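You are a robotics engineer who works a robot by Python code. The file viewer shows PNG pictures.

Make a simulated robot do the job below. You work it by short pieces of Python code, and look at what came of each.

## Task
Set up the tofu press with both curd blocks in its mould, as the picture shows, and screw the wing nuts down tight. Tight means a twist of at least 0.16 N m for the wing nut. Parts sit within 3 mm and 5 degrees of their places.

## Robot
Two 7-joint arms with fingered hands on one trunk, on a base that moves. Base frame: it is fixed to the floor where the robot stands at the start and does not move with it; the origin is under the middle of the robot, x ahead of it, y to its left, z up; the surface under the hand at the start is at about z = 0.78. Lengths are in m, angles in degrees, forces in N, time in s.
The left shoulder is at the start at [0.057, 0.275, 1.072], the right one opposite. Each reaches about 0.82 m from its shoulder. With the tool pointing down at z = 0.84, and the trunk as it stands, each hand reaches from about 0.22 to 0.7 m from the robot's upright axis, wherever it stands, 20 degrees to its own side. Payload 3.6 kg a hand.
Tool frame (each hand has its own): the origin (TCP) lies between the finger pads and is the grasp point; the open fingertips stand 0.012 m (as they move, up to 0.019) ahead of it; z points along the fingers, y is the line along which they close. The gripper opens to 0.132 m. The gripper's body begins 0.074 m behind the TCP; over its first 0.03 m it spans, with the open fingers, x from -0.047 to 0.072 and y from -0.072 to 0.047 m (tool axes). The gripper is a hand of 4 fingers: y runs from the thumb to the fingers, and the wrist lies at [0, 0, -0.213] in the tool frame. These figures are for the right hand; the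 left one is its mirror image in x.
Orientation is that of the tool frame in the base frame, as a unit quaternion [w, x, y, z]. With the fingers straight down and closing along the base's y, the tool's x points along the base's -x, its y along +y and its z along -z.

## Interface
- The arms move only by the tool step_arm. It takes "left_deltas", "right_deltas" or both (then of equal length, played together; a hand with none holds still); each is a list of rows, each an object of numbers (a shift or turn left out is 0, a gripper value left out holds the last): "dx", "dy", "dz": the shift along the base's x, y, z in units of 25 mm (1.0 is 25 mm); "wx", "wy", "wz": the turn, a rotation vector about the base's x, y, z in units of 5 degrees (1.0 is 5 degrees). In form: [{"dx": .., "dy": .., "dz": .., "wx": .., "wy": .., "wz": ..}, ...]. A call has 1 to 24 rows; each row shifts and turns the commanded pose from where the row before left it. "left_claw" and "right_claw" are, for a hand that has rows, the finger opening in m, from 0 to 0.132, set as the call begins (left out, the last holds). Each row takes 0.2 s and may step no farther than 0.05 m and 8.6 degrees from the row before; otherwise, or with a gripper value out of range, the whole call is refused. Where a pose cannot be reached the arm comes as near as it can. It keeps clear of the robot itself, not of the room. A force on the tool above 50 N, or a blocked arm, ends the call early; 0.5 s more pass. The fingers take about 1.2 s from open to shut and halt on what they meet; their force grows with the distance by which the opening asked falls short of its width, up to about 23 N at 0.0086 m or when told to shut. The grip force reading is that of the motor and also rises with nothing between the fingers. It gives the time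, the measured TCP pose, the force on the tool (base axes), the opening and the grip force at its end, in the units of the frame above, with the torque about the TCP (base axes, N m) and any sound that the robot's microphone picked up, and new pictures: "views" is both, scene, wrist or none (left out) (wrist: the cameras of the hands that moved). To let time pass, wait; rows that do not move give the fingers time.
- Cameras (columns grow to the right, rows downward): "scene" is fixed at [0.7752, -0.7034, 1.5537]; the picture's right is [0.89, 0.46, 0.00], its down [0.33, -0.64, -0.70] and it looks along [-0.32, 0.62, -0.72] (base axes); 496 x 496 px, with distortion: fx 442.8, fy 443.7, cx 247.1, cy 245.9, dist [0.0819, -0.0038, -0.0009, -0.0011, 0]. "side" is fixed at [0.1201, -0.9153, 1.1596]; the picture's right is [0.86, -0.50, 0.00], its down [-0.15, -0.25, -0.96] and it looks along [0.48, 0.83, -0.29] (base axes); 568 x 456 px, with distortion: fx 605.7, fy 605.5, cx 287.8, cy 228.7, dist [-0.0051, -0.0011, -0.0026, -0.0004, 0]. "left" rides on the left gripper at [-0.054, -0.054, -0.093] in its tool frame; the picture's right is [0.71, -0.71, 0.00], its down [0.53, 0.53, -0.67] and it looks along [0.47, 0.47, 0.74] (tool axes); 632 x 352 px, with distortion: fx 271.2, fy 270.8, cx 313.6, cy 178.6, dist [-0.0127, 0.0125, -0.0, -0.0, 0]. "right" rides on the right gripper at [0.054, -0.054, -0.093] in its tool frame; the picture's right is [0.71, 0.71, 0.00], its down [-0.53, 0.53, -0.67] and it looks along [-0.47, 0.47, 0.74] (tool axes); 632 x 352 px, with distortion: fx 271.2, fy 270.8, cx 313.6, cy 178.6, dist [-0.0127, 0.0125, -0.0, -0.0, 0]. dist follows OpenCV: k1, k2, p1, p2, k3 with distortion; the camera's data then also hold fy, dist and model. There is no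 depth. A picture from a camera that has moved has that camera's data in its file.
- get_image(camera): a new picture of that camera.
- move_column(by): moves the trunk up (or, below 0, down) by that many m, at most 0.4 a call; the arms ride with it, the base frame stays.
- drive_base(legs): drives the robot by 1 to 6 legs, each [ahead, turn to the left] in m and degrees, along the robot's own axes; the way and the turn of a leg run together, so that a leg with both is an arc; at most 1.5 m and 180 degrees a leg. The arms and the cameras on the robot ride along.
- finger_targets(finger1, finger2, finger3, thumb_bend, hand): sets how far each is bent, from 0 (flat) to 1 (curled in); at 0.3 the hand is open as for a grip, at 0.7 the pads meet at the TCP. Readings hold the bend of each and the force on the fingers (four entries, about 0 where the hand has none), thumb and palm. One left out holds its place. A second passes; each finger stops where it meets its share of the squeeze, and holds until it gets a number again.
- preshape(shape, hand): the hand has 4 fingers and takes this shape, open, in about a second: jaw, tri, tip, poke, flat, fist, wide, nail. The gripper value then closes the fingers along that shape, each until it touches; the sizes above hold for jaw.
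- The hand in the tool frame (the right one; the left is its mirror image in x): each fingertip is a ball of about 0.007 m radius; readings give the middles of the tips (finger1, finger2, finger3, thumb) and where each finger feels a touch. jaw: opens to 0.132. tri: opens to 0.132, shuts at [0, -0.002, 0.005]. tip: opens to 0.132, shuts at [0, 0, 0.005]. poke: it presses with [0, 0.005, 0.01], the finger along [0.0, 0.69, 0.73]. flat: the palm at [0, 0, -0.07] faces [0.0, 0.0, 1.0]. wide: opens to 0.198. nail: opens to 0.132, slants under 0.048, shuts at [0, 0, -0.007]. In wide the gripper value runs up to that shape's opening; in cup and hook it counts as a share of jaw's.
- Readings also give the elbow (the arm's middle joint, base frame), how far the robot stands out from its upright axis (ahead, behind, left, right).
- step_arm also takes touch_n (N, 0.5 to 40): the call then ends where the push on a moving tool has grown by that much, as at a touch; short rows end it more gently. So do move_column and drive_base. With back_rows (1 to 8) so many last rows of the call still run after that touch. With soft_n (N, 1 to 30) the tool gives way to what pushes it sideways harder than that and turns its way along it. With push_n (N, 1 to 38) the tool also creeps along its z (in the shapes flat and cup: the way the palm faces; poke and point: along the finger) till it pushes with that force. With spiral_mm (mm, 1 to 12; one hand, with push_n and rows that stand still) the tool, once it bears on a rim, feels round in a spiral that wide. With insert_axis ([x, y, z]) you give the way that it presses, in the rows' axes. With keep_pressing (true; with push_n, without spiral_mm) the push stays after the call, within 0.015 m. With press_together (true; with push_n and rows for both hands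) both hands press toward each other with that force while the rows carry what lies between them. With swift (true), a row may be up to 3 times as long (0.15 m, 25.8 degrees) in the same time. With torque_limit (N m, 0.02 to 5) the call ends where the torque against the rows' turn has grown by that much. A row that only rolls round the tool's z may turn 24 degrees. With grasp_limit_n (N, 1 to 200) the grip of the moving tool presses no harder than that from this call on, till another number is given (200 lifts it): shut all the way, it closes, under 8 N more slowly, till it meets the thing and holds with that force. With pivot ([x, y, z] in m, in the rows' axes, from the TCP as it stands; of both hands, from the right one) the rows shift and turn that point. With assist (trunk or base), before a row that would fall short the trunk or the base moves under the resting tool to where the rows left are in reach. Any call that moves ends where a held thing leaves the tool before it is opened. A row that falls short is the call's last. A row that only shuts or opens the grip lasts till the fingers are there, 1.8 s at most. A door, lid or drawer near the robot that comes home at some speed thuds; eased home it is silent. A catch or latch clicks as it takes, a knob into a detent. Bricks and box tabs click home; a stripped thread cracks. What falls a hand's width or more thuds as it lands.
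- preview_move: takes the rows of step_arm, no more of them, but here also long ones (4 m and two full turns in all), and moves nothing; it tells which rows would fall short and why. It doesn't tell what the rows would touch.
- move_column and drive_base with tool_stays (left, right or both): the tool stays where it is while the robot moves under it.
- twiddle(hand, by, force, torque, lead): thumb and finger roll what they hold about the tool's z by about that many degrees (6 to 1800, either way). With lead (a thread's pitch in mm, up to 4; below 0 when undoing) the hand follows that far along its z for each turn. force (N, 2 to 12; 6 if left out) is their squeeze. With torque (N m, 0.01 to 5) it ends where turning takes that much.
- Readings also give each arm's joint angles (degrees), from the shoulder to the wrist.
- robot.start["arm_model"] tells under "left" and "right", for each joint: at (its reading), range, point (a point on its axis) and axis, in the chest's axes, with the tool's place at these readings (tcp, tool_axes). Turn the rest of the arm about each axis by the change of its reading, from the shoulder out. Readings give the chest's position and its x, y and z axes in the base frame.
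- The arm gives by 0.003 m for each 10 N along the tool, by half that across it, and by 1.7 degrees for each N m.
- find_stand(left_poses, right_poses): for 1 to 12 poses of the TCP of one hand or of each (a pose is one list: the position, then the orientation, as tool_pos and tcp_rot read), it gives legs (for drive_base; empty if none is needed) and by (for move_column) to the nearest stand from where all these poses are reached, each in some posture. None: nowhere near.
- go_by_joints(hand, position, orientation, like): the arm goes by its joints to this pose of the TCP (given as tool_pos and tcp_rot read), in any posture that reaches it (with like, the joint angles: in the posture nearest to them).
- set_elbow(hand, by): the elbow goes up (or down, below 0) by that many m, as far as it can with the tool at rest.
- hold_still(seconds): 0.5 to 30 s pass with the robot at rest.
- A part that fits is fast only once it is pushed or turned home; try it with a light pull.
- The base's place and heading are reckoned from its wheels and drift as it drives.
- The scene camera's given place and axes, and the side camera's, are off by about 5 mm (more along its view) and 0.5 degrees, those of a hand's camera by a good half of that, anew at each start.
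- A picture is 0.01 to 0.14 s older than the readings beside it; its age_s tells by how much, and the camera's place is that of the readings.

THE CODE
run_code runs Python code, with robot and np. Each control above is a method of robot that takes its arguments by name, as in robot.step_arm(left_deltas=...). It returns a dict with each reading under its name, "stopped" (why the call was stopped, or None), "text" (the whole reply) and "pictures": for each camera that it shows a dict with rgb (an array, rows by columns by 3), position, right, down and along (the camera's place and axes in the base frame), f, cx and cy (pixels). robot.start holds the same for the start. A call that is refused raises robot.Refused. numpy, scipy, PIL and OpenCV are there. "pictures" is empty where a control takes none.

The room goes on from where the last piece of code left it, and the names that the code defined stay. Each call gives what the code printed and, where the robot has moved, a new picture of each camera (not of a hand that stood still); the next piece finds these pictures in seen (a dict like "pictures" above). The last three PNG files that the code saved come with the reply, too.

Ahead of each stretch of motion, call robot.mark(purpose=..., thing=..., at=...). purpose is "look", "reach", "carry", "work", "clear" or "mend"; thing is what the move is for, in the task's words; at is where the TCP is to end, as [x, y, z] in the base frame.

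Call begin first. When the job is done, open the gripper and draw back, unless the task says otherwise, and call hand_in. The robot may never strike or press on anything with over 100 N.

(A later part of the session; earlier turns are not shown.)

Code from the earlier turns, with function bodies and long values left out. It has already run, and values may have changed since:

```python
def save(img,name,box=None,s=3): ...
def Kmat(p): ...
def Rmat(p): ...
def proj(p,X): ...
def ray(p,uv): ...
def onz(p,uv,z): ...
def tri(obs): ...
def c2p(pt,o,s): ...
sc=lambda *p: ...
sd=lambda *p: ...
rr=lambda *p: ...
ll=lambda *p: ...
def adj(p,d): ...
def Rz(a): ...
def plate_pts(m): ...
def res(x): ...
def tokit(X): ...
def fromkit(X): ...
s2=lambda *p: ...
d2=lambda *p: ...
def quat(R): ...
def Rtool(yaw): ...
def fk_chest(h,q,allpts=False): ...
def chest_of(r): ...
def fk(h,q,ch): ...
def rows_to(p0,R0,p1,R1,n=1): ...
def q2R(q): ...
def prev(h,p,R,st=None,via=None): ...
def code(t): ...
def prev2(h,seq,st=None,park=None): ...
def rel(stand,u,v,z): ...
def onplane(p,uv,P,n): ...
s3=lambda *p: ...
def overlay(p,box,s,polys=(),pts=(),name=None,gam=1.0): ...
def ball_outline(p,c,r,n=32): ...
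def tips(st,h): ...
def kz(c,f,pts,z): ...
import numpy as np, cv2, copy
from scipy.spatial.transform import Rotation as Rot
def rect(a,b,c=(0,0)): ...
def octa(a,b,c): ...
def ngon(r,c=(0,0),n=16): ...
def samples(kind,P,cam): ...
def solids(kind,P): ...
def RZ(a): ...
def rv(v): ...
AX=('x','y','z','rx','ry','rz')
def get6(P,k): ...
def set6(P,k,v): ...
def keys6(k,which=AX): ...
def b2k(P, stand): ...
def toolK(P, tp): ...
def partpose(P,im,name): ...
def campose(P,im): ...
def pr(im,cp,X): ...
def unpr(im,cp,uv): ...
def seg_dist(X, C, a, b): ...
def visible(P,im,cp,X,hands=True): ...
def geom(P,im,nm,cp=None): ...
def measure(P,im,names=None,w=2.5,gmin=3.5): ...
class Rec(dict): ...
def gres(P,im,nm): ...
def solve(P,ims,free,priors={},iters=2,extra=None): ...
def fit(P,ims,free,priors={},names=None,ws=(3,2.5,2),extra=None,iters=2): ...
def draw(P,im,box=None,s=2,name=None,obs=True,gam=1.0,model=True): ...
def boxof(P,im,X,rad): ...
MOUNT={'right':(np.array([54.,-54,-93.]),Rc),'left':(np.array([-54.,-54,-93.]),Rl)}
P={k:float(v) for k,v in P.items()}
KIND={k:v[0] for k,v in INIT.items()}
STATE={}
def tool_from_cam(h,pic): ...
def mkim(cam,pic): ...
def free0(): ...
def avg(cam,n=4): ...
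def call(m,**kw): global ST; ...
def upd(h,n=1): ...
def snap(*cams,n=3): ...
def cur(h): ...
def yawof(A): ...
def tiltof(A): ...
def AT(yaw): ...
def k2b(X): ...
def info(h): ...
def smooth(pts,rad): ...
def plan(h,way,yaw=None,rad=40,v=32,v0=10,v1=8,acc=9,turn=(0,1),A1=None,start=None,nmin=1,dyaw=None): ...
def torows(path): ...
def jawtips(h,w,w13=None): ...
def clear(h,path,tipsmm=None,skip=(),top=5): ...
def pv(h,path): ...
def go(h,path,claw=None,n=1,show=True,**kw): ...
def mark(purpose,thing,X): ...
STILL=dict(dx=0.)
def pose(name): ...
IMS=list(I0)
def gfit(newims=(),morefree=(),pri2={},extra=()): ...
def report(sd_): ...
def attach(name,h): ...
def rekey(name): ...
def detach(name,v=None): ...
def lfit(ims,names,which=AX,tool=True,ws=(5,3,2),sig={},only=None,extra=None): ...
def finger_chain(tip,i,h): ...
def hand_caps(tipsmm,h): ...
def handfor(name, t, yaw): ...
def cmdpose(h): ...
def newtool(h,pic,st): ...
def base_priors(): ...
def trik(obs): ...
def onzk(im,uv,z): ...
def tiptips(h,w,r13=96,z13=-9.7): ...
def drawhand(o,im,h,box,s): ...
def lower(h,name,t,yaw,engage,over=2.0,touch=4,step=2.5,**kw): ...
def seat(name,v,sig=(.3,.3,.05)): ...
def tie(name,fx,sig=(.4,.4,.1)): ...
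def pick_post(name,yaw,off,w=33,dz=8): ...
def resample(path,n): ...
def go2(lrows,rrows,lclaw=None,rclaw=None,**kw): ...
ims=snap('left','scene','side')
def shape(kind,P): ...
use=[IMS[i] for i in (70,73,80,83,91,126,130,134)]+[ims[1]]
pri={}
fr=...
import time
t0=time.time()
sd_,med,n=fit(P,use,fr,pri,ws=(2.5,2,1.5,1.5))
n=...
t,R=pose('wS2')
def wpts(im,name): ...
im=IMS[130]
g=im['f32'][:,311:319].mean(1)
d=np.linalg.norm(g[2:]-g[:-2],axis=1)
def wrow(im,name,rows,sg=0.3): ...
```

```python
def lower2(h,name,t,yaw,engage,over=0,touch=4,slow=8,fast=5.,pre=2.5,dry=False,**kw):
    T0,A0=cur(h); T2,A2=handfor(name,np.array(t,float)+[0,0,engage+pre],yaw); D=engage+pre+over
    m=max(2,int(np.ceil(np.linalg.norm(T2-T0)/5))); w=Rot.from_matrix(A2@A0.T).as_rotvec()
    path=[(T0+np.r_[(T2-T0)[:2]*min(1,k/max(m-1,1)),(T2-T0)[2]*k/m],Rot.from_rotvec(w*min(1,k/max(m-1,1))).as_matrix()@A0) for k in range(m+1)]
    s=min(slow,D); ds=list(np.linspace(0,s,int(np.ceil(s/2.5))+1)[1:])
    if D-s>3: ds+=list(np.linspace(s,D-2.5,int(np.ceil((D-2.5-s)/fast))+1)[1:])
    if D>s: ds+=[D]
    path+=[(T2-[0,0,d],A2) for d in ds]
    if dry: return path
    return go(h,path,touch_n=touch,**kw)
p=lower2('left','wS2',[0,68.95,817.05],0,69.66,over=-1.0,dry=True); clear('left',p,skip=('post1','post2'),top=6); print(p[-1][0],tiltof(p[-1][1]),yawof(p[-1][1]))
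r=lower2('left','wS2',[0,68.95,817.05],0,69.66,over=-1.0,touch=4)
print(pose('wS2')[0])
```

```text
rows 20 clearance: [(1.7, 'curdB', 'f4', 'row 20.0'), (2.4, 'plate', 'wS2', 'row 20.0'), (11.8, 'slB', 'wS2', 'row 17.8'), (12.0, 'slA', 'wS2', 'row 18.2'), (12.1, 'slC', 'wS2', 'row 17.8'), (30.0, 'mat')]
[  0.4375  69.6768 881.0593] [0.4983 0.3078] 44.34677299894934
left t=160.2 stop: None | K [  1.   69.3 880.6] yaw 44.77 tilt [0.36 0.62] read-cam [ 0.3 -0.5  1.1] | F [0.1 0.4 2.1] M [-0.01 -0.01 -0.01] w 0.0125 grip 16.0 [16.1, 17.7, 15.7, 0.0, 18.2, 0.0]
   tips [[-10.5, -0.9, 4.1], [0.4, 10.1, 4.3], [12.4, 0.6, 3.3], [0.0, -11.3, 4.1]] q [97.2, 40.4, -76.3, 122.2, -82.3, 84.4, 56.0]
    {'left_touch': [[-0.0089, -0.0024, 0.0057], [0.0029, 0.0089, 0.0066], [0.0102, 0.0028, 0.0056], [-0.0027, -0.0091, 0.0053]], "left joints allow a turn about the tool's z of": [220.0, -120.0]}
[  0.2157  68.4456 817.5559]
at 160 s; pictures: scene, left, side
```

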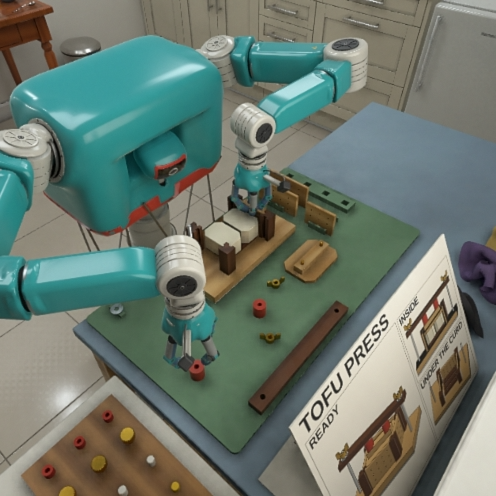

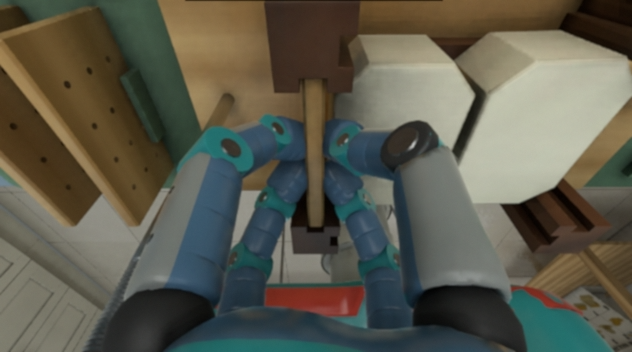

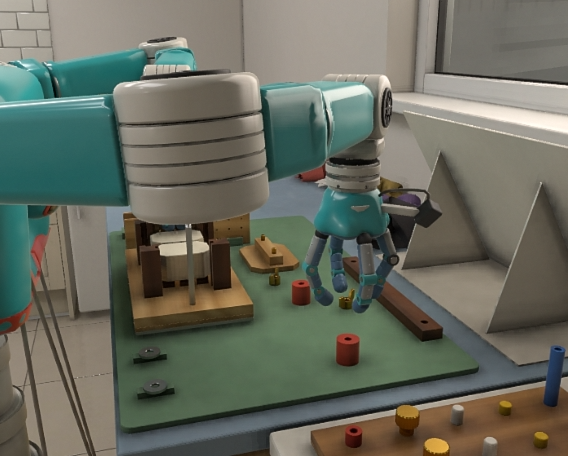

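```python
T,A=cur('left'); print(cmdpose('left')-T)
seat('wS2',[0,68.95,817.05,0,0,0])
tgt=np.array([113.85,196.84,856.3])
path=plan('left',[T+[0,0,38],np.array([75,78,918]),np.array([114,150,912]),np.array([113.85,196.84,895]),tgt],A1=AT(45),rad=[18,45,40,22],v=30,v0=3,v1=5)
clear('left',path,jawtips('left',30),top=7); pv('left',path)
```

```text
[-1.2972  0.8217  0.3923]
  rows 12 clearance: [(-0.7, 'wS21', 'f3', 'row 0.0'), (0.4, 'wS11', 'f4', 'row 12.0'), (1.6, 'curdB', 'f4', 'row 0.0'), (3.8, 'plate8', 'f2', 'row 3.8'), (3.8, 'post2', 'f1', 'row 0.0'), (4.3, 'post1', 'f3', 'row 0.0'), (30.3, 'wL11', 'f2', 'row 12.0')]
  preview: every row is in reach
at 160 s; pictures: scene, side
```

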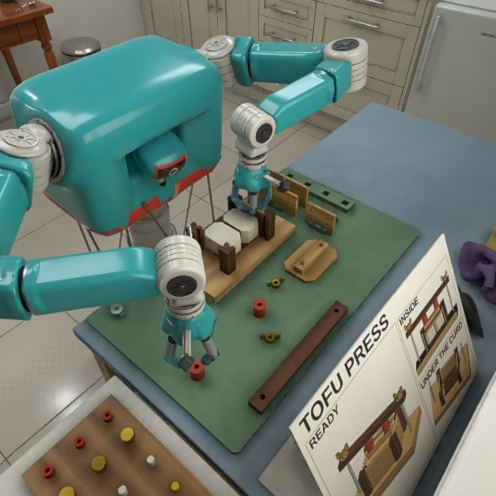

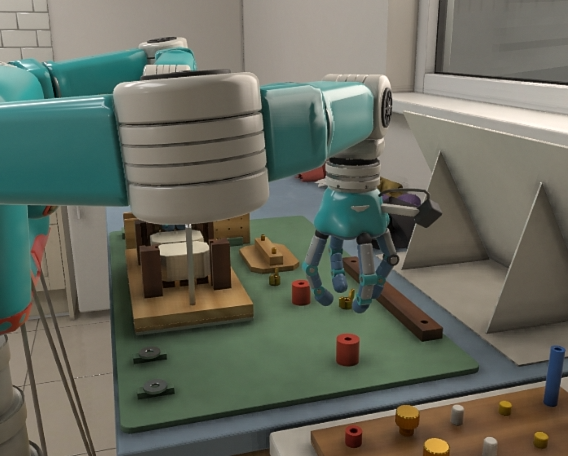

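```python
path=plan('left',[T+[0,-1,38],np.array([85,60,918]),np.array([116,140,912]),np.array([113.85,196.84,897]),tgt],A1=AT(45),rad=[18,45,40,22],v=30,v0=3,v1=5)
c=clear('left',path,jawtips('left',30),top=7)
mark('clear','short wall',T+[0,0,38])
r=go('left',[STILL,STILL]+torows(path[:4]),claw=30,show=True)
print(path[3][0])
```

```text
rows 12 clearance: [(-0.7, 'wS21', 'f3', 'row 0.0'), (0.4, 'wS11', 'f4', 'row 12.0'), (1.6, 'curdB', 'f4', 'row 0.0'), (3.8, 'post2', 'f1', 'row 0.0'), (4.3, 'post1', 'f3', 'row 0.0'), (5.5, 'plate8', 'palm', 'row 0.0'), (30.3, 'wL11', 'f2', 'row 12.0')]
left t=162.9 stop: None | K [ 20.2  67.7 918.8] yaw 44.83 tilt [0.43 0.66] read-cam [ 0.3 -0.2  0.1] | F [0.4 1.1 0.4] M [ 0.01 -0.05  0.02] w 0.0301 grip 0.1 [0.0, 0.0, 0.0, 0.1, 0.0, 0.0]
   tips [[-21.7, -0.5, 4.8], [-0.2, 21.8, 5.0], [21.9, -0.3, 4.7], [0.2, -22.0, 6.3]] q [100.3, 41.4, -73.0, 117.3, -77.1, 87.8, 51.3]
    {"left joints allow a turn about the tool's z of": [220.0, -190.0]}
[ 21.2567  66.3192 918.4249]
at 163 s; pictures: scene, left, side
```

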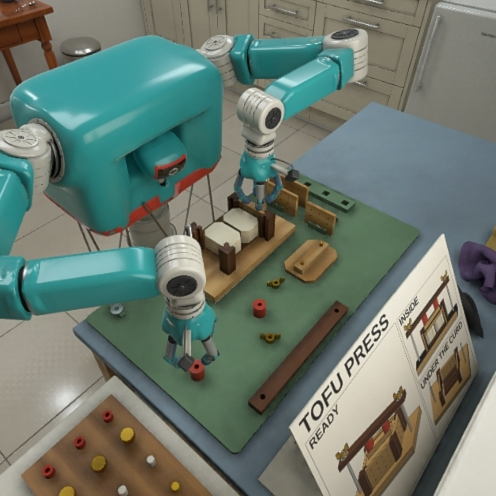

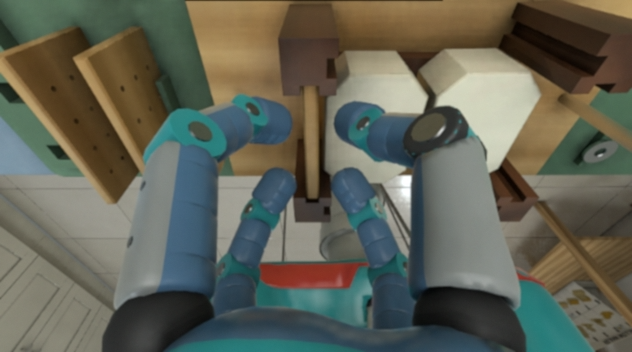

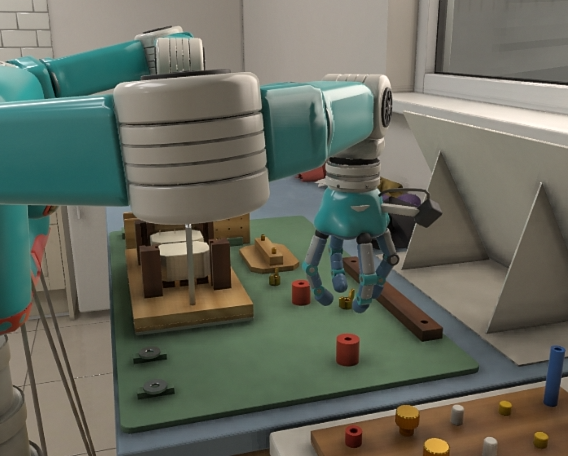

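```python
ims=snap('left','scene','side')
sv={n:get6(P,STATE[n][0]) for n in ['wS2','curdA','curdB','post1','post2','post3','post4']}
lfit(ims,['wS2','curdA','curdB'],which=('x','y','z','rz'),ws=(2.5,2))
for n in ['wS2','curdA','curdB']: set6(P,STATE[n][0],sv[n])
lfit(ims,['post1','post2','post3','post4'],which=('rx','ry','rz'),ws=(2.5,2))
for n in ['post1','post2','post3','post4']: set6(P,STATE[n][0],sv[n])
draw(P,ims[0],None,2,'a.png',gam=.8)
T,A=cur('left')
path=plan('left',[np.array([85,60,918]),np.array([116,140,912]),np.array([113.85,196.84,897]),tgt],A1=AT(45),rad=[45,40,22],v=30,v0=12,v1=4)
c=clear('left',path,jawtips('left',30),top=5)
mark('reach','short wall',tgt)
r=go('left',path)
ims=snap('left'); lfit(ims,[],ws=(2.5,2)); print(cur('left')[0]-tgt)
```

```text
wS2 par [  0.    68.95 817.05   0.     0.     0.  ] sd [4. 4. 4. 0. 0. 4.] | K [  0.    68.95 817.05] tilt [-0.  0.] yaw 0.00 nobs [0, 0, 0]
curdA par [  0.09 -30.52 829.61   0.     0.     0.64] sd [0.06 0.1  0.09 0.   0.   0.13] | K [  0.09 -30.52 829.61] tilt [-0.  0.] yaw 0.64 nobs [140, 13, 63]
curdB par [ -0.52  31.59 829.82   0.     0.     0.33] sd [0.09 0.08 0.18 0.   0.   0.15] | K [ -0.52  31.59 829.82] tilt [-0.  0.] yaw 0.33 nobs [106, 33, 6]
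 tool corr [array([ 0.58, -0.35,  0.64,  0.01, -0.03, -0.08])] med 0.23 1587
post1 par [-49.1   68.81 817.05   0.19   0.08  -0.83] sd [0.   0.   0.   0.08 0.08 0.33] | K [-49.1   68.81 817.05] tilt [0.19 0.08] yaw -0.83 nobs [86, 4, 49]
post2 par [ 49.15  69.12 817.05   0.15  -0.09 -89.94] sd [0.   0.   0.   0.07 0.06 0.27] | K [ 49.15  69.12 817.05] tilt [ 0.15 -0.09] yaw -89.94 nobs [156, 23, 2]
post3 par [-48.94 -68.93 817.03   0.31  -0.2   89.76] sd [0.   0.   0.   0.14 0.11 0.46] | K [-48.94 -68.93 817.03] tilt [ 0.31 -0.2 ] yaw 89.76 nobs [81, 1, 44]
post4 par [ 49.19 -68.94 817.06   0.14  -0.08 180.68] sd [0.   0.   0.   0.06 0.06 0.16] | K [ 49.19 -68.94 817.06] tilt [ 0.14 -0.08] yaw -179.32 nobs [207, 34, 43]
 tool corr [array([ 0.52, -0.54,  0.72,  0.03, -0.05, -0.11])] med 0.23 1686
  rows 10 clearance: [(0.4, 'wS11', 'f4', 'row 10.0'), (10.7, 'plate8', 'f2', 'row 0.8'), (20.3, 'post2', 'f3', 'row 2.8'), (26.6, 'wS2', 'f2', 'row 2.0'), (30.3, 'wL11', 'f2', 'row 10.0')]
left t=165.4 stop: None | K [113.4 195.8 854.5] yaw 44.79 tilt [-0.   -0.27] read-cam [-0.1  0.   0.5] | F [ 0.4 -0.4  0.5] M [-0.02 -0.   -0.01] w 0.0301 grip 0.0 [0.0, 0.0, 0.0, 0.1, 0.1, 0.0]
   tips [[-21.7, -0.5, 4.8], [-0.2, 21.8, 5.0], [21.9, -0.3, 4.7], [0.2, -22.0, 6.3]] q [87.6, 58.9, -77.3, 111.1, -85.9, 83.3, 24.7]
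    {"left joints allow a turn about the tool's z of": [190.0, -150.0]}
 tool corr [array([-0.18,  0.37,  0.4 , -0.05,  0.04, -0.09])] med 0.16 833
[-0.6755 -0.6466 -1.4398]
at 165 s; pictures: scene, left, side, a.png
```

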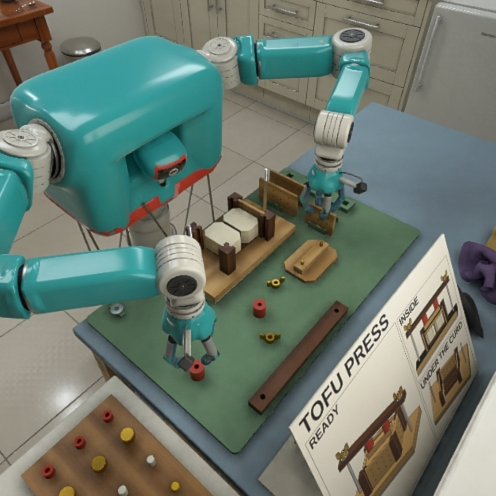

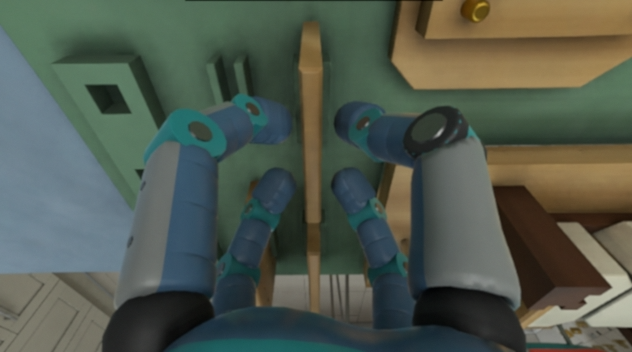

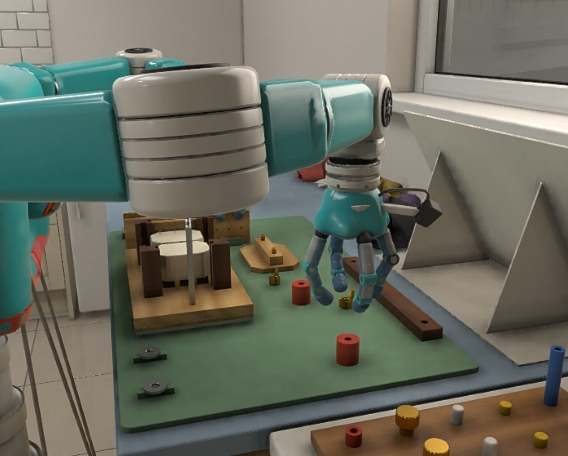

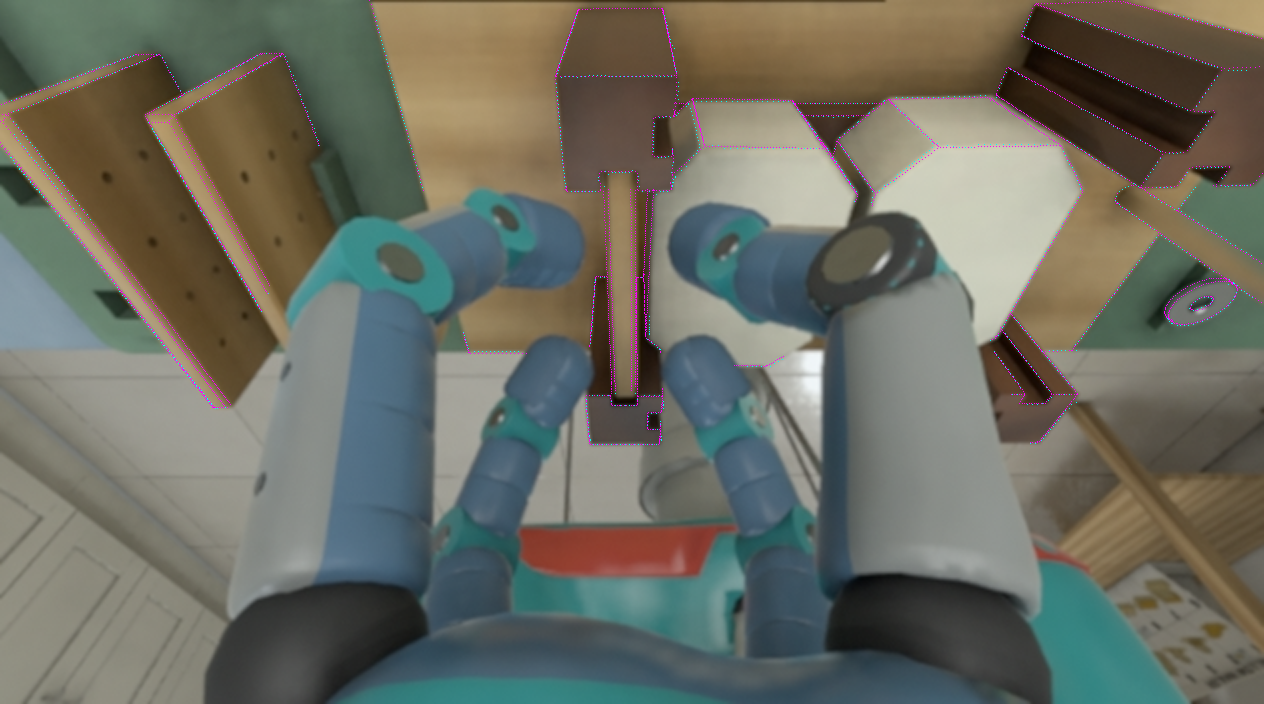

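```python
set6(P,STATE['curdA'][0],[0,-30.6,829.7,0,0,0.6]); set6(P,STATE['curdB'][0],[-0.4,31.7,829.7,0,0,0.2])
T,A=cur('left')
r=go('left',[(T,A),(tgt+[0,0.3,0.3],AT(45))],claw=0,grasp_limit_n=16)
attach('wS1','left'); print(get6(P,STATE['wS1'][0]))
T,A=cur('left'); Th=np.array([0,-68.3,960.])
path=plan('left',[T+[0,0,75],np.array([100,90,958]),np.array([30,-45,966]),Th],A1=AT(45),rad=[45,60,40],v=32,v0=4,v1=6)
clear('left',path,skip=('racks',),top=6); pv('left',path)
```

```text
left t=166.1 stop: None | K [113.6 196.  857.2] yaw 45.27 tilt [-0.16 -0.17] read-cam [-0.2  0.6  0.2] | F [-0.2  0.5  0.1] M [ 0.01  0.03 -0.02] w 0.0122 grip 0.1 [0.5, 0.6, 0.0, 0.0, 1.1, 0.1]
   tips [[-15.3, 0.1, 4.2], [0.6, 14.3, 6.0], [15.8, -0.2, 5.6], [-1.0, -12.7, 5.5]] q [87.8, 59.0, -77.1, 111.0, -85.7, 83.5, 25.1]
    {'left_touch': [[-0.011, -0.0039, 0.0047], [0.0043, 0.0107, 0.0062], None, [-0.004, -0.0083, 0.0059]], "left joints allow a turn about the tool's z of": [190.0, -150.0]}
[  0.7902   0.6466 -67.7407   0.3197  -0.083  -45.3331]
  rows 14 clearance: [(1.5, 'mat'), (3.4, 'post2', 'wS1', 'row 7.0'), (6.8, 'post4', 'wS1', 'row 14.0'), (7.1, 'post3', 'wS1', 'row 14.0'), (10.6, 'wS2', 'wS1', 'row 7.8'), (16.4, 'wL11', 'wS1', 'row 3.0')]
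  preview: every row is in reach
at 166 s; pictures: scene, left, side
```

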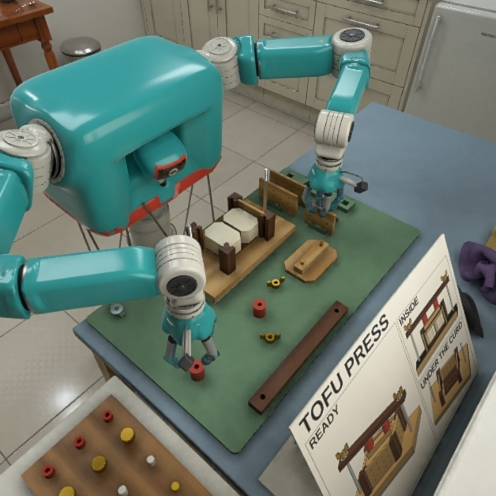

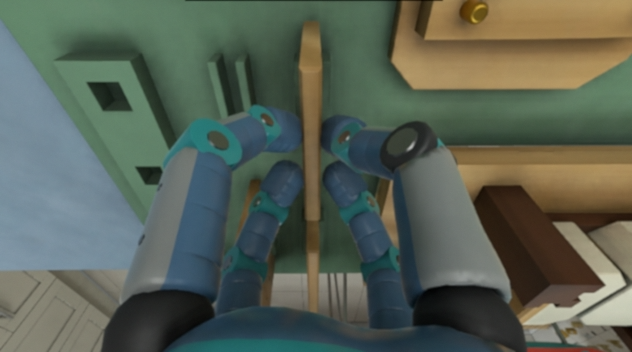

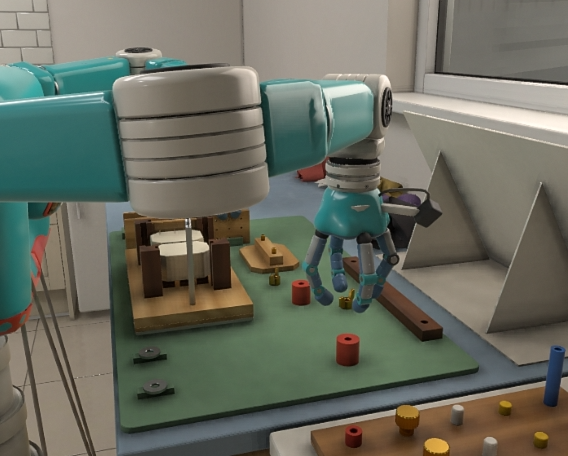

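```python
Th=np.array([0,-68.3,962.])
path=plan('left',[T+[0,0,85],np.array([100,90,968]),np.array([30,-45,970]),Th],A1=AT(45),rad=[50,60,40],v=32,v0=4,v1=6)
clear('left',path,skip=('racks',),top=6)
mark('carry','short wall',np.array([0,-69,883]))
r=go('left',[STILL,STILL,STILL]+torows(path),claw=0)
k=rekey('wS1'); v=get6(P,k); v[:2]=0; v[2]+=1.5; v[3:5]=0; v[5]=-45; set6(P,k,v)
ims=snap('left','scene','side')
def rowsof(im,name,w=3.5):
    uv=wpts(im,name); out=[]
    for j,(x,y) in enumerate(uv):
        x0=int(round(x)); g=im['f32'][:,x0-4:x0+5].mean(1); d=np.r_[0,np.linalg.norm(g[2:]-g[:-2],axis=1),0]
        a,b=max(4,int(y-w)),int(y+w+1); print(j,round(y,2),[(i,round(float(d[i]),1)) for i in range(a-2,b+2)])
lfit(ims,['wS1'],ws=(4,3,2,1.5)); rowsof(ims[0],'wS1')
draw(P,ims[0],(275,5,355,240),5,'a.png');draw(P,ims[1],boxof(P,ims[1],np.array([0,-69,910.]),70),10,'b.png',gam=.7);draw(P,ims[2],boxof(P,ims[2],np.array([0,-69,900.]),70),8,'c.png',gam=.7)
```

```text
rows 15 clearance: [(1.5, 'mat'), (8.8, 'post4', 'wS1', 'row 15.0'), (9.1, 'post3', 'wS1', 'row 15.0'), (12.3, 'post2', 'wS1', 'row 7.5'), (16.5, 'wL11', 'wS1', 'row 3.0'), (19.0, 'wS2', 'wS1', 'row 8.5')]
left t=170.9 stop: None | K [  0.9 -66.2 962.5] yaw 44.74 tilt [0.34 0.21] read-cam [-0.7 -0.2  0.8] | F [-0.5  0.3 -0.9] M [-0.02  0.03  0.  ] w 0.0089 grip 16.1 [16.8, 17.4, 15.5, 0.0, 18.5, 0.0]
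   tips [[-12.3, -0.2, 4.5], [-0.2, 12.0, 4.5], [10.3, 0.4, 3.7], [0.4, -9.3, 5.3]] q [111.7, 19.0, -71.7, 95.9, -72.7, 89.5, 55.2]
    {'left_touch': [[-0.0095, -0.0025, 0.0068], [0.0032, 0.0101, 0.0059], [0.0075, 0.0029, 0.0069], [-0.0016, -0.0073, 0.0052]], "left joints allow a turn about the tool's z of": [230.0, -170.0]}
wS1 par [ -1.27   0.59 -66.15  -0.1    1.34 -44.29] sd [0.14 0.16 0.23 0.1  0.1  0.19] | K [ -0.94 -66.79 895.52] tilt [-0.64  1.13] yaw 0.47 nobs [155, 18, 11]
 tool corr [array([-0.28, -0.51, -0.82,  0.04,  0.04,  0.01])] med 0.26 1177
0 24.69 [(19, 4.1), (20, 5.0), (21, 4.2), (22, 5.3), (23, 19.1), (24, 44.1), (25, 43.3), (26, 20.5), (27, 8.1), (28, 7.0), (29, 9.4), (30, 9.0)]
1 68.52 [(63, 4.9), (64, 4.6), (65, 3.7), (66, 3.6), (67, 8.9), (68, 20.4), (69, 17.4), (70, 1.7), (71, 3.2), (72, 4.6), (73, 6.4), (74, 20.9)]
2 74.44 [(68, 20.4), (69, 17.4), (70, 1.7), (71, 3.2), (72, 4.6), (73, 6.4), (74, 20.9), (75, 19.6), (76, 8.5), (77, 4.0), (78, 3.0), (79, 2.3)]
3 222.45 [(216, 1.1), (217, 2.1), (218, 1.4), (219, 0.5), (220, 2.5), (221, 6.1), (222, 19.3), (223, 35.6), (224, 32.7), (225, 17.5), (226, 10.3), (227, 16.0)]
at 171 s; pictures: scene, left, side, a.png, b.png, c.png
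```

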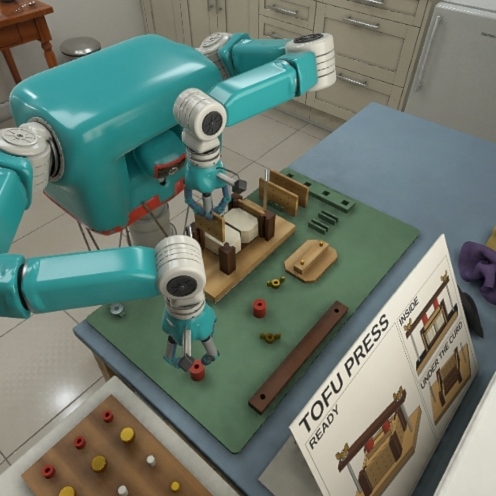

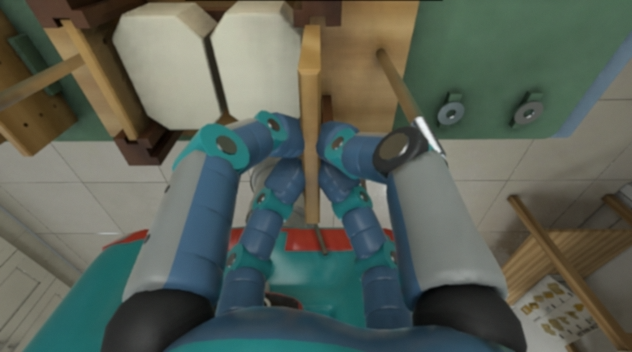

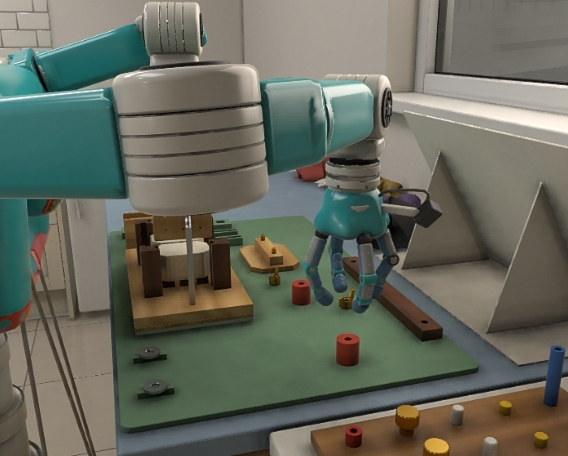

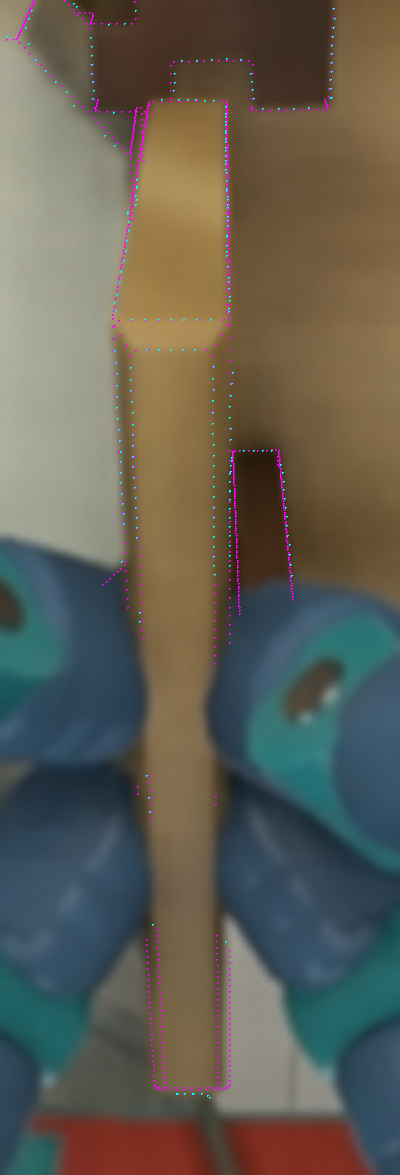

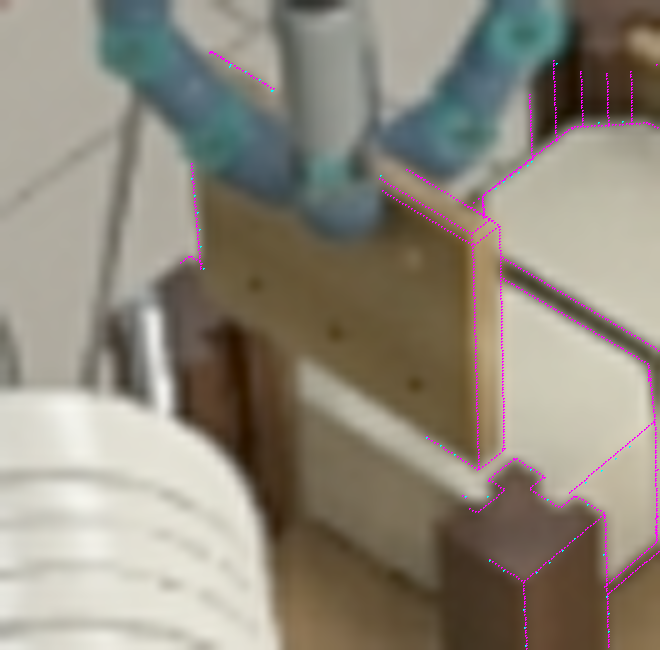

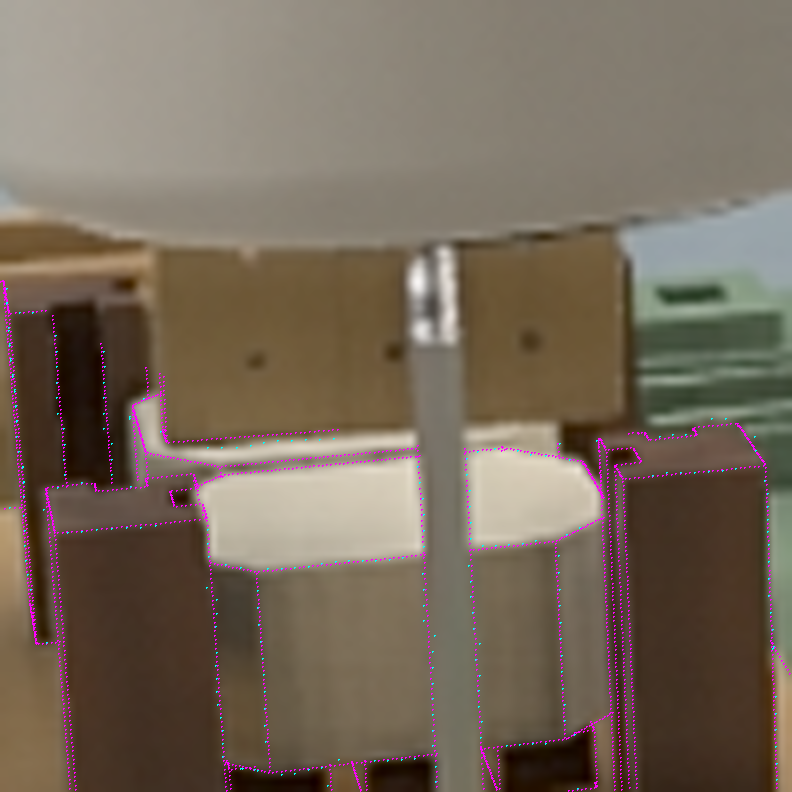

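```python
lfit(ims,['wS1'],ws=(2,1.5),extra=[wrow(ims[0],'wS1',[24.5,68.35,74.45,223.4])]); print(wpts(ims[0],'wS1').round(2))
print(cmdpose('left')-cur('left')[0])
p=lower2('left','wS1',[0.1,-69.1,817.05],0,69.66,over=-0.5,dry=True); clear('left',p,skip=('post3','post4'),top=6); print(p[-1][0],tiltof(p[-1][1]),yawof(p[-1][1]))
r=lower2('left','wS1',[0.1,-69.1,817.05],0,69.66,over=-0.5,touch=4)
print(pose('wS1')[0])
```

```text
wS1 par [ -1.25   0.39 -65.54  -0.06   1.39 -44.09] sd [0.13 0.14 0.16 0.09 0.08 0.19] | K [ -0.78 -66.93 896.12] tilt [-0.64  1.19] yaw 0.66 nobs [155, 17, 10]
 tool corr [array([-0.27, -0.52, -0.83,  0.04,  0.04,  0.02])] med 0.25 1175
[[311.98  24.63]
 [308.58  68.48]
 [308.59  74.43]
 [313.24 223.16]]
[-0.4392  0.1735  0.0864]
  rows 20 clearance: [(1.9, 'plate', 'wS1', 'row 20.0'), (5.1, 'curdA', 'f2', 'row 20.0'), (11.7, 'slC', 'wS1', 'row 18.0'), (12.1, 'slA', 'wS1', 'row 17.5'), (12.1, 'slB', 'wS1', 'row 17.5'), (29.5, 'mat')]
[  0.181  -69.672  883.1009] [ 1.0135 -0.9536] 44.09300587216616
left t=175.4 stop: None | K [ -0.2 -68.8 884.5] yaw 44.30 tilt [ 0.91 -1.06] read-cam [-0.3  0.8  0.6] | F [-0.6  0.6  1.6] M [ 0.01  0.02 -0.02] w 0.0087 grip 16.1 [18.1, 18.3, 16.5, 0.1, 20.0, 0.1]
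   tips [[-12.3, -0.2, 4.5], [-0.2, 12.0, 4.5], [10.3, 0.4, 3.7], [0.4, -9.3, 5.3]] q [106.2, 15.6, -78.8, 98.6, -81.1, 83.2, 57.7]
    {'left_touch': [[-0.0105, -0.0028, 0.0067], [0.0031, 0.0104, 0.0061], [0.0073, 0.0028, 0.0066], [-0.0015, -0.0069, 0.0044]], "left joints allow a turn about the tool's z of": [230.0, -140.0]}
[ -0.1847 -68.3674 818.9773]
at 175 s; pictures: scene, left, side
```

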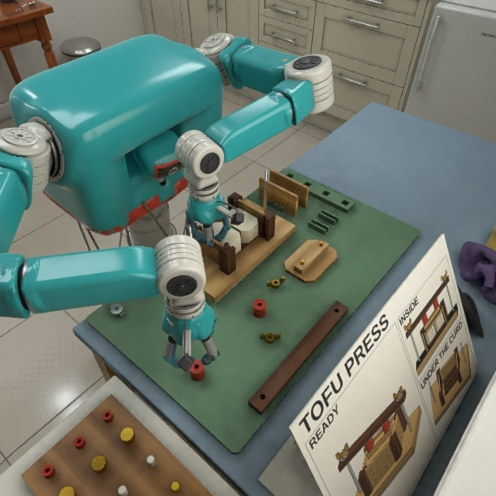

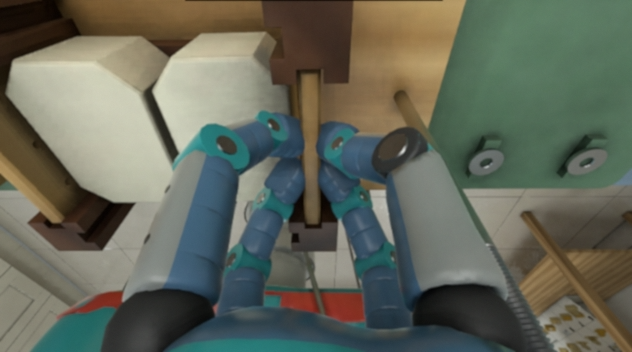

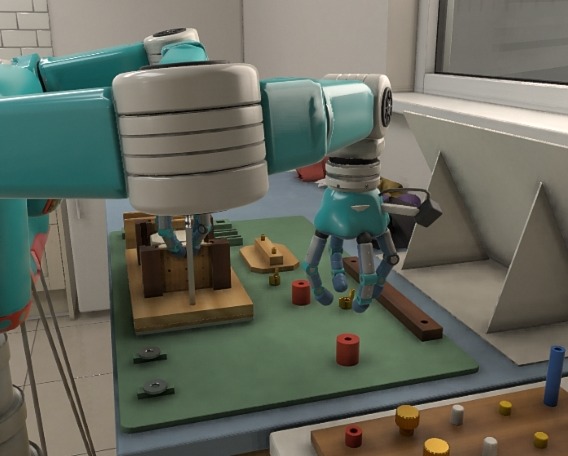

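```python
T,A=cur('left'); print(cmdpose('left')-T)
seat('wS1',[0,-68.95,817.05,0,0,0])
tgt=np.array([-16,196.9,856.5])
path=plan('left',[T+[0,1,45],np.array([-10,110,992]),np.array([-16,196.9,985]),tgt],A1=AT(45),rad=[25,50,45],v=34,v0=3,v1=4)
clear('left',path,jawtips('left',30),top=7); pv('left',path)
for p in path: print(p[0].round(0),end=' ')
```

```text
[ 0.0132 -0.7191 -0.7904]
  rows 16 clearance: [(0.3, 'wS11', 'f3', 'row 0.0'), (0.6, 'wL11', 'f3', 'row 16.0'), (4.5, 'post3', 'f3', 'row 0.0'), (5.5, 'post4', 'f1', 'row 0.0'), (5.6, 'plate4', 'palm', 'row 0.0'), (5.8, 'curdA', 'f2', 'row 0.0'), (10.1, 'wL2', 'f1', 'row 16.0')]
  preview: every row is in reach
[ -0. -69. 885.] [ -0. -69. 893.] [ -0. -68. 910.] [ -1. -56. 932.] [ -3. -26. 944.] [ -4.   5. 955.] [ -6.  37. 966.] [ -8.  68. 977.] [-10. 100. 985.] [-12. 133. 989.] [-14. 166. 986.] [-16. 191. 967.] [-16. 197. 935.] [-16. 197. 903.] [-16. 197. 879.] [-16. 197. 863.] [-16. 197. 856.]
at 175 s; pictures: scene, side
```

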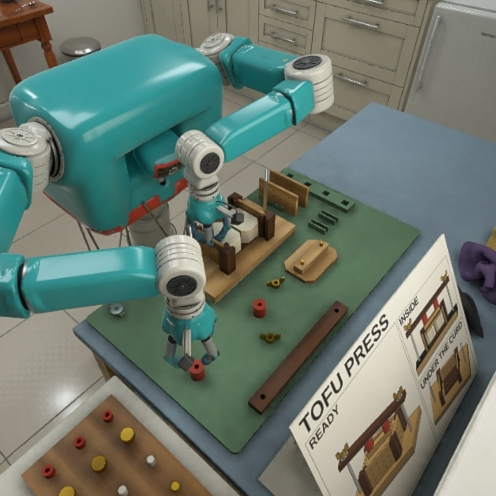

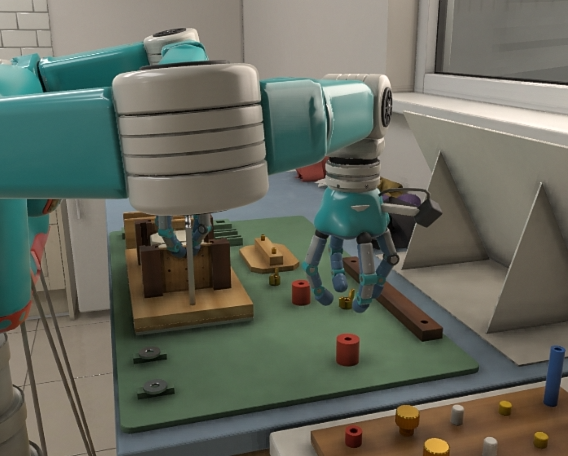

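```python
mark('clear','short wall',path[2][0])
r=go('left',[STILL,STILL]+torows(path[:3]),claw=30,show=False)
T,A=cur('left')
path=plan('left',[np.array([0,-66,932]),np.array([-10,110,992]),np.array([-16,196.9,985]),tgt+[0,0,1]],A1=AT(45),rad=[18,50,45],v=34,v0=14,v1=4)
c=clear('left',path,jawtips('left',30),top=5)
mark('reach','long wall',tgt)
r=go('left',path)
ims=snap('left','scene','side'); lfit(ims,['wS1'],which=('x','y','z'),ws=(2.5,2)); print(cur('left')[0]-tgt)
draw(P,ims[2],boxof(P,ims[2],np.array([0,-69,860.]),80),8,'c.png',gam=.7)
```

```text
rows 15 clearance: [(1.2, 'wL11', 'f3', 'row 15.0'), (10.6, 'wL2', 'f1', 'row 15.0'), (18.0, 'plate8', 'f1', 'row 6.8'), (18.1, 'wS1', 'f3', 'row 0.0'), (20.1, 'post3', 'f3', 'row 0.0')]
left t=181.2 stop: None | K [-15.8 196.1 857.9] yaw 44.73 tilt [-0.36  0.09] read-cam [-0.5  0.4  0.3] | F [ 0.9  0.6 -0.5] M [ 0.02 -0.01 -0.02] w 0.0302 grip 0.1 [0.0, 0.0, 0.1, 0.0, 0.1, 0.0]
   tips [[-22.0, 0.2, 5.9], [-0.1, 21.5, 5.0], [21.4, 0.5, 5.1], [0.2, -22.8, 4.3]] q [83.9, 65.1, -71.4, 139.2, -86.8, 84.8, 46.4]
    {"left joints allow a turn about the tool's z of": [220.0, -120.0]}
wS1 par [ -0.   -67.45 815.78   0.     0.     0.  ] sd [4.   0.56 0.35 0.   0.   0.  ] | K [ -0.   -67.45 815.78] tilt [-0.  0.] yaw 0.00 nobs [0, 6, 25]
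 tool corr [array([ 0.72, -0.36, -0.45,  0.06,  0.03,  0.07])] med 0.23 667
[ 0.9314 -1.2028  0.9658]
at 181 s; pictures: scene, left, side, c.png
```

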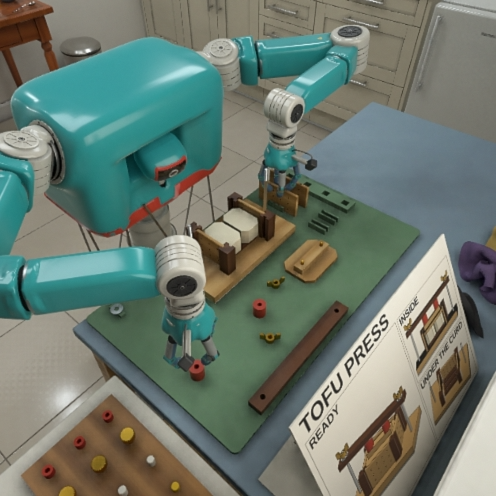

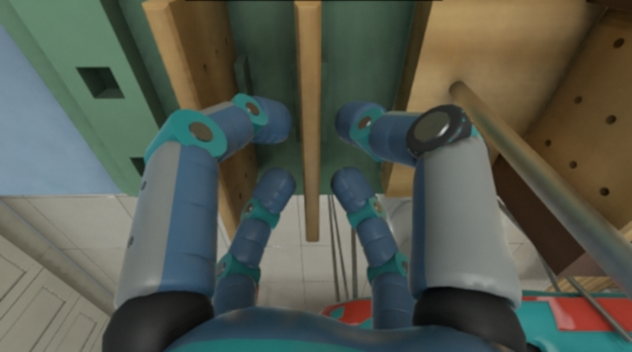

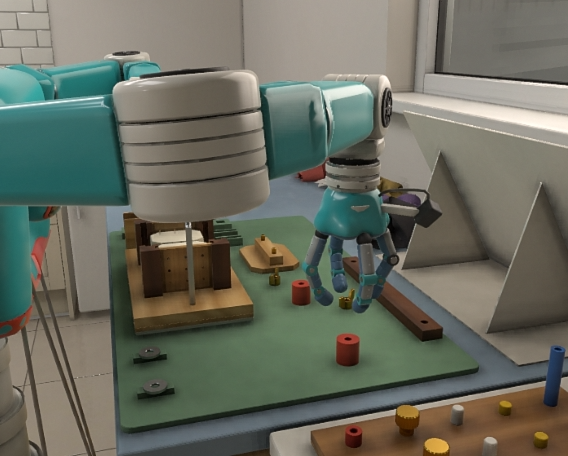

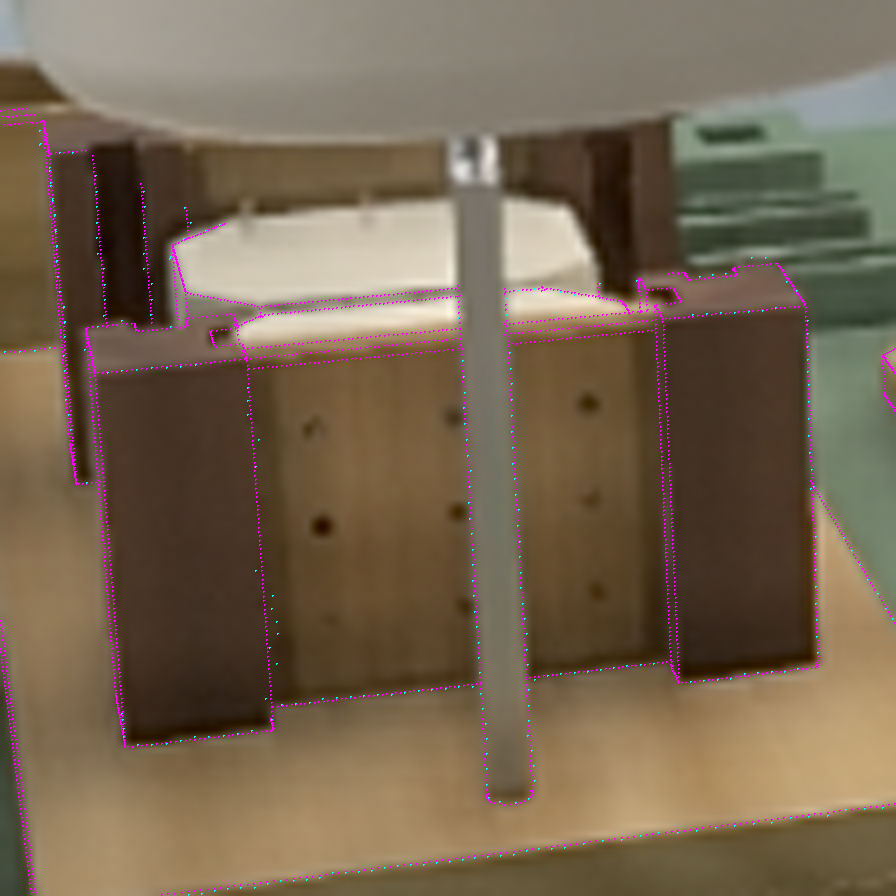

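```python
set6(P,STATE['wS1'][0],[0,-68.95,817.05,0,0,0])
T,A=cur('left'); tgt=np.array([3,197.0,856.0])
mark('reach','long wall',tgt)
r=go('left',plan('left',[tgt],A1=AT(45),v0=8,v1=8),show=False)
r=go('left',[STILL],claw=0,grasp_limit_n=16)
attach('wL1','left'); print(get6(P,STATE['wL1'][0]))
T,A=cur('left')
for dy in (-90,90):
    Th,Ah=handfor('wL1',np.array([-48.95,0,895.]),dy); Ah=AT(45+dy)
    path=plan('left',[T+[0,0,80],np.array([-45,190,960]),np.array([-49,100,968]),Th],A1=Ah,rad=[25,40,40],v=30,v0=4,v1=6,turn=(0.22,0.62))
    print(dy,Th); clear('left',path,skip=('racks',),top=6); pv('left',path)
```

```text
left t=183.4 stop: None | K [  3.  197.9 856. ] yaw 45.25 tilt [-0.01 -0.26] read-cam [0.1 0.9 0. ] | F [ 0.3 -0.8 -0.5] M [ 0.02 -0.01 -0.01] w 0.0132 grip 15.9 [14.9, 15.1, 15.3, 0.1, 14.7, 0.0]
   tips [[-10.7, 0.1, 3.8], [-0.4, 11.0, 4.0], [11.5, -0.1, 5.1], [-0.3, -10.3, 3.5]] q [83.6, 64.8, -71.7, 135.9, -87.5, 85.2, 43.7]
    {'left_mean force': [0.13, -0.05, 0.02], 'left_touch': [[-0.0077, -0.003, 0.0053], [0.0033, 0.0083, 0.0049], [0.0089, 0.0036, 0.006], [-0.0032, -0.0082, 0.0039]], 'right_mean force': [-0.11, -0.07, -0.15], "left joints allow a turn about the tool's z of": [210.0, -130.0]}
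[-14.2777  12.9943 -66.458    0.2444   0.1202 -45.1937]
-90 [-47.8764 -18.9814 961.5426]
  rows 21 clearance: [(1.4, 'mat'), (9.5, 'post3', 'wL1', 'row 21.0'), (10.0, 'post1', 'wL1', 'row 21.0'), (14.6, 'wS1', 'wL1', 'row 21.0'), (14.9, 'wS2', 'wL1', 'row 20.8'), (15.4, 'wL21', 'f2', 'row 0.0')]
  preview: every row is in reach
90 [-50.0236  18.9814 961.5426]
  rows 20 clearance: [(1.4, 'mat'), (9.5, 'post1', 'wL1', 'row 20.0'), (10.1, 'post3', 'wL1', 'row 20.0'), (14.5, 'wS2', 'wL1', 'row 20.0'), (15.0, 'wS1', 'wL1', 'row 20.0'), (15.4, 'wL21', 'f2', 'row 0.0')]
  preview: every row is in reach
at 183 s; pictures: scene, left, side
```

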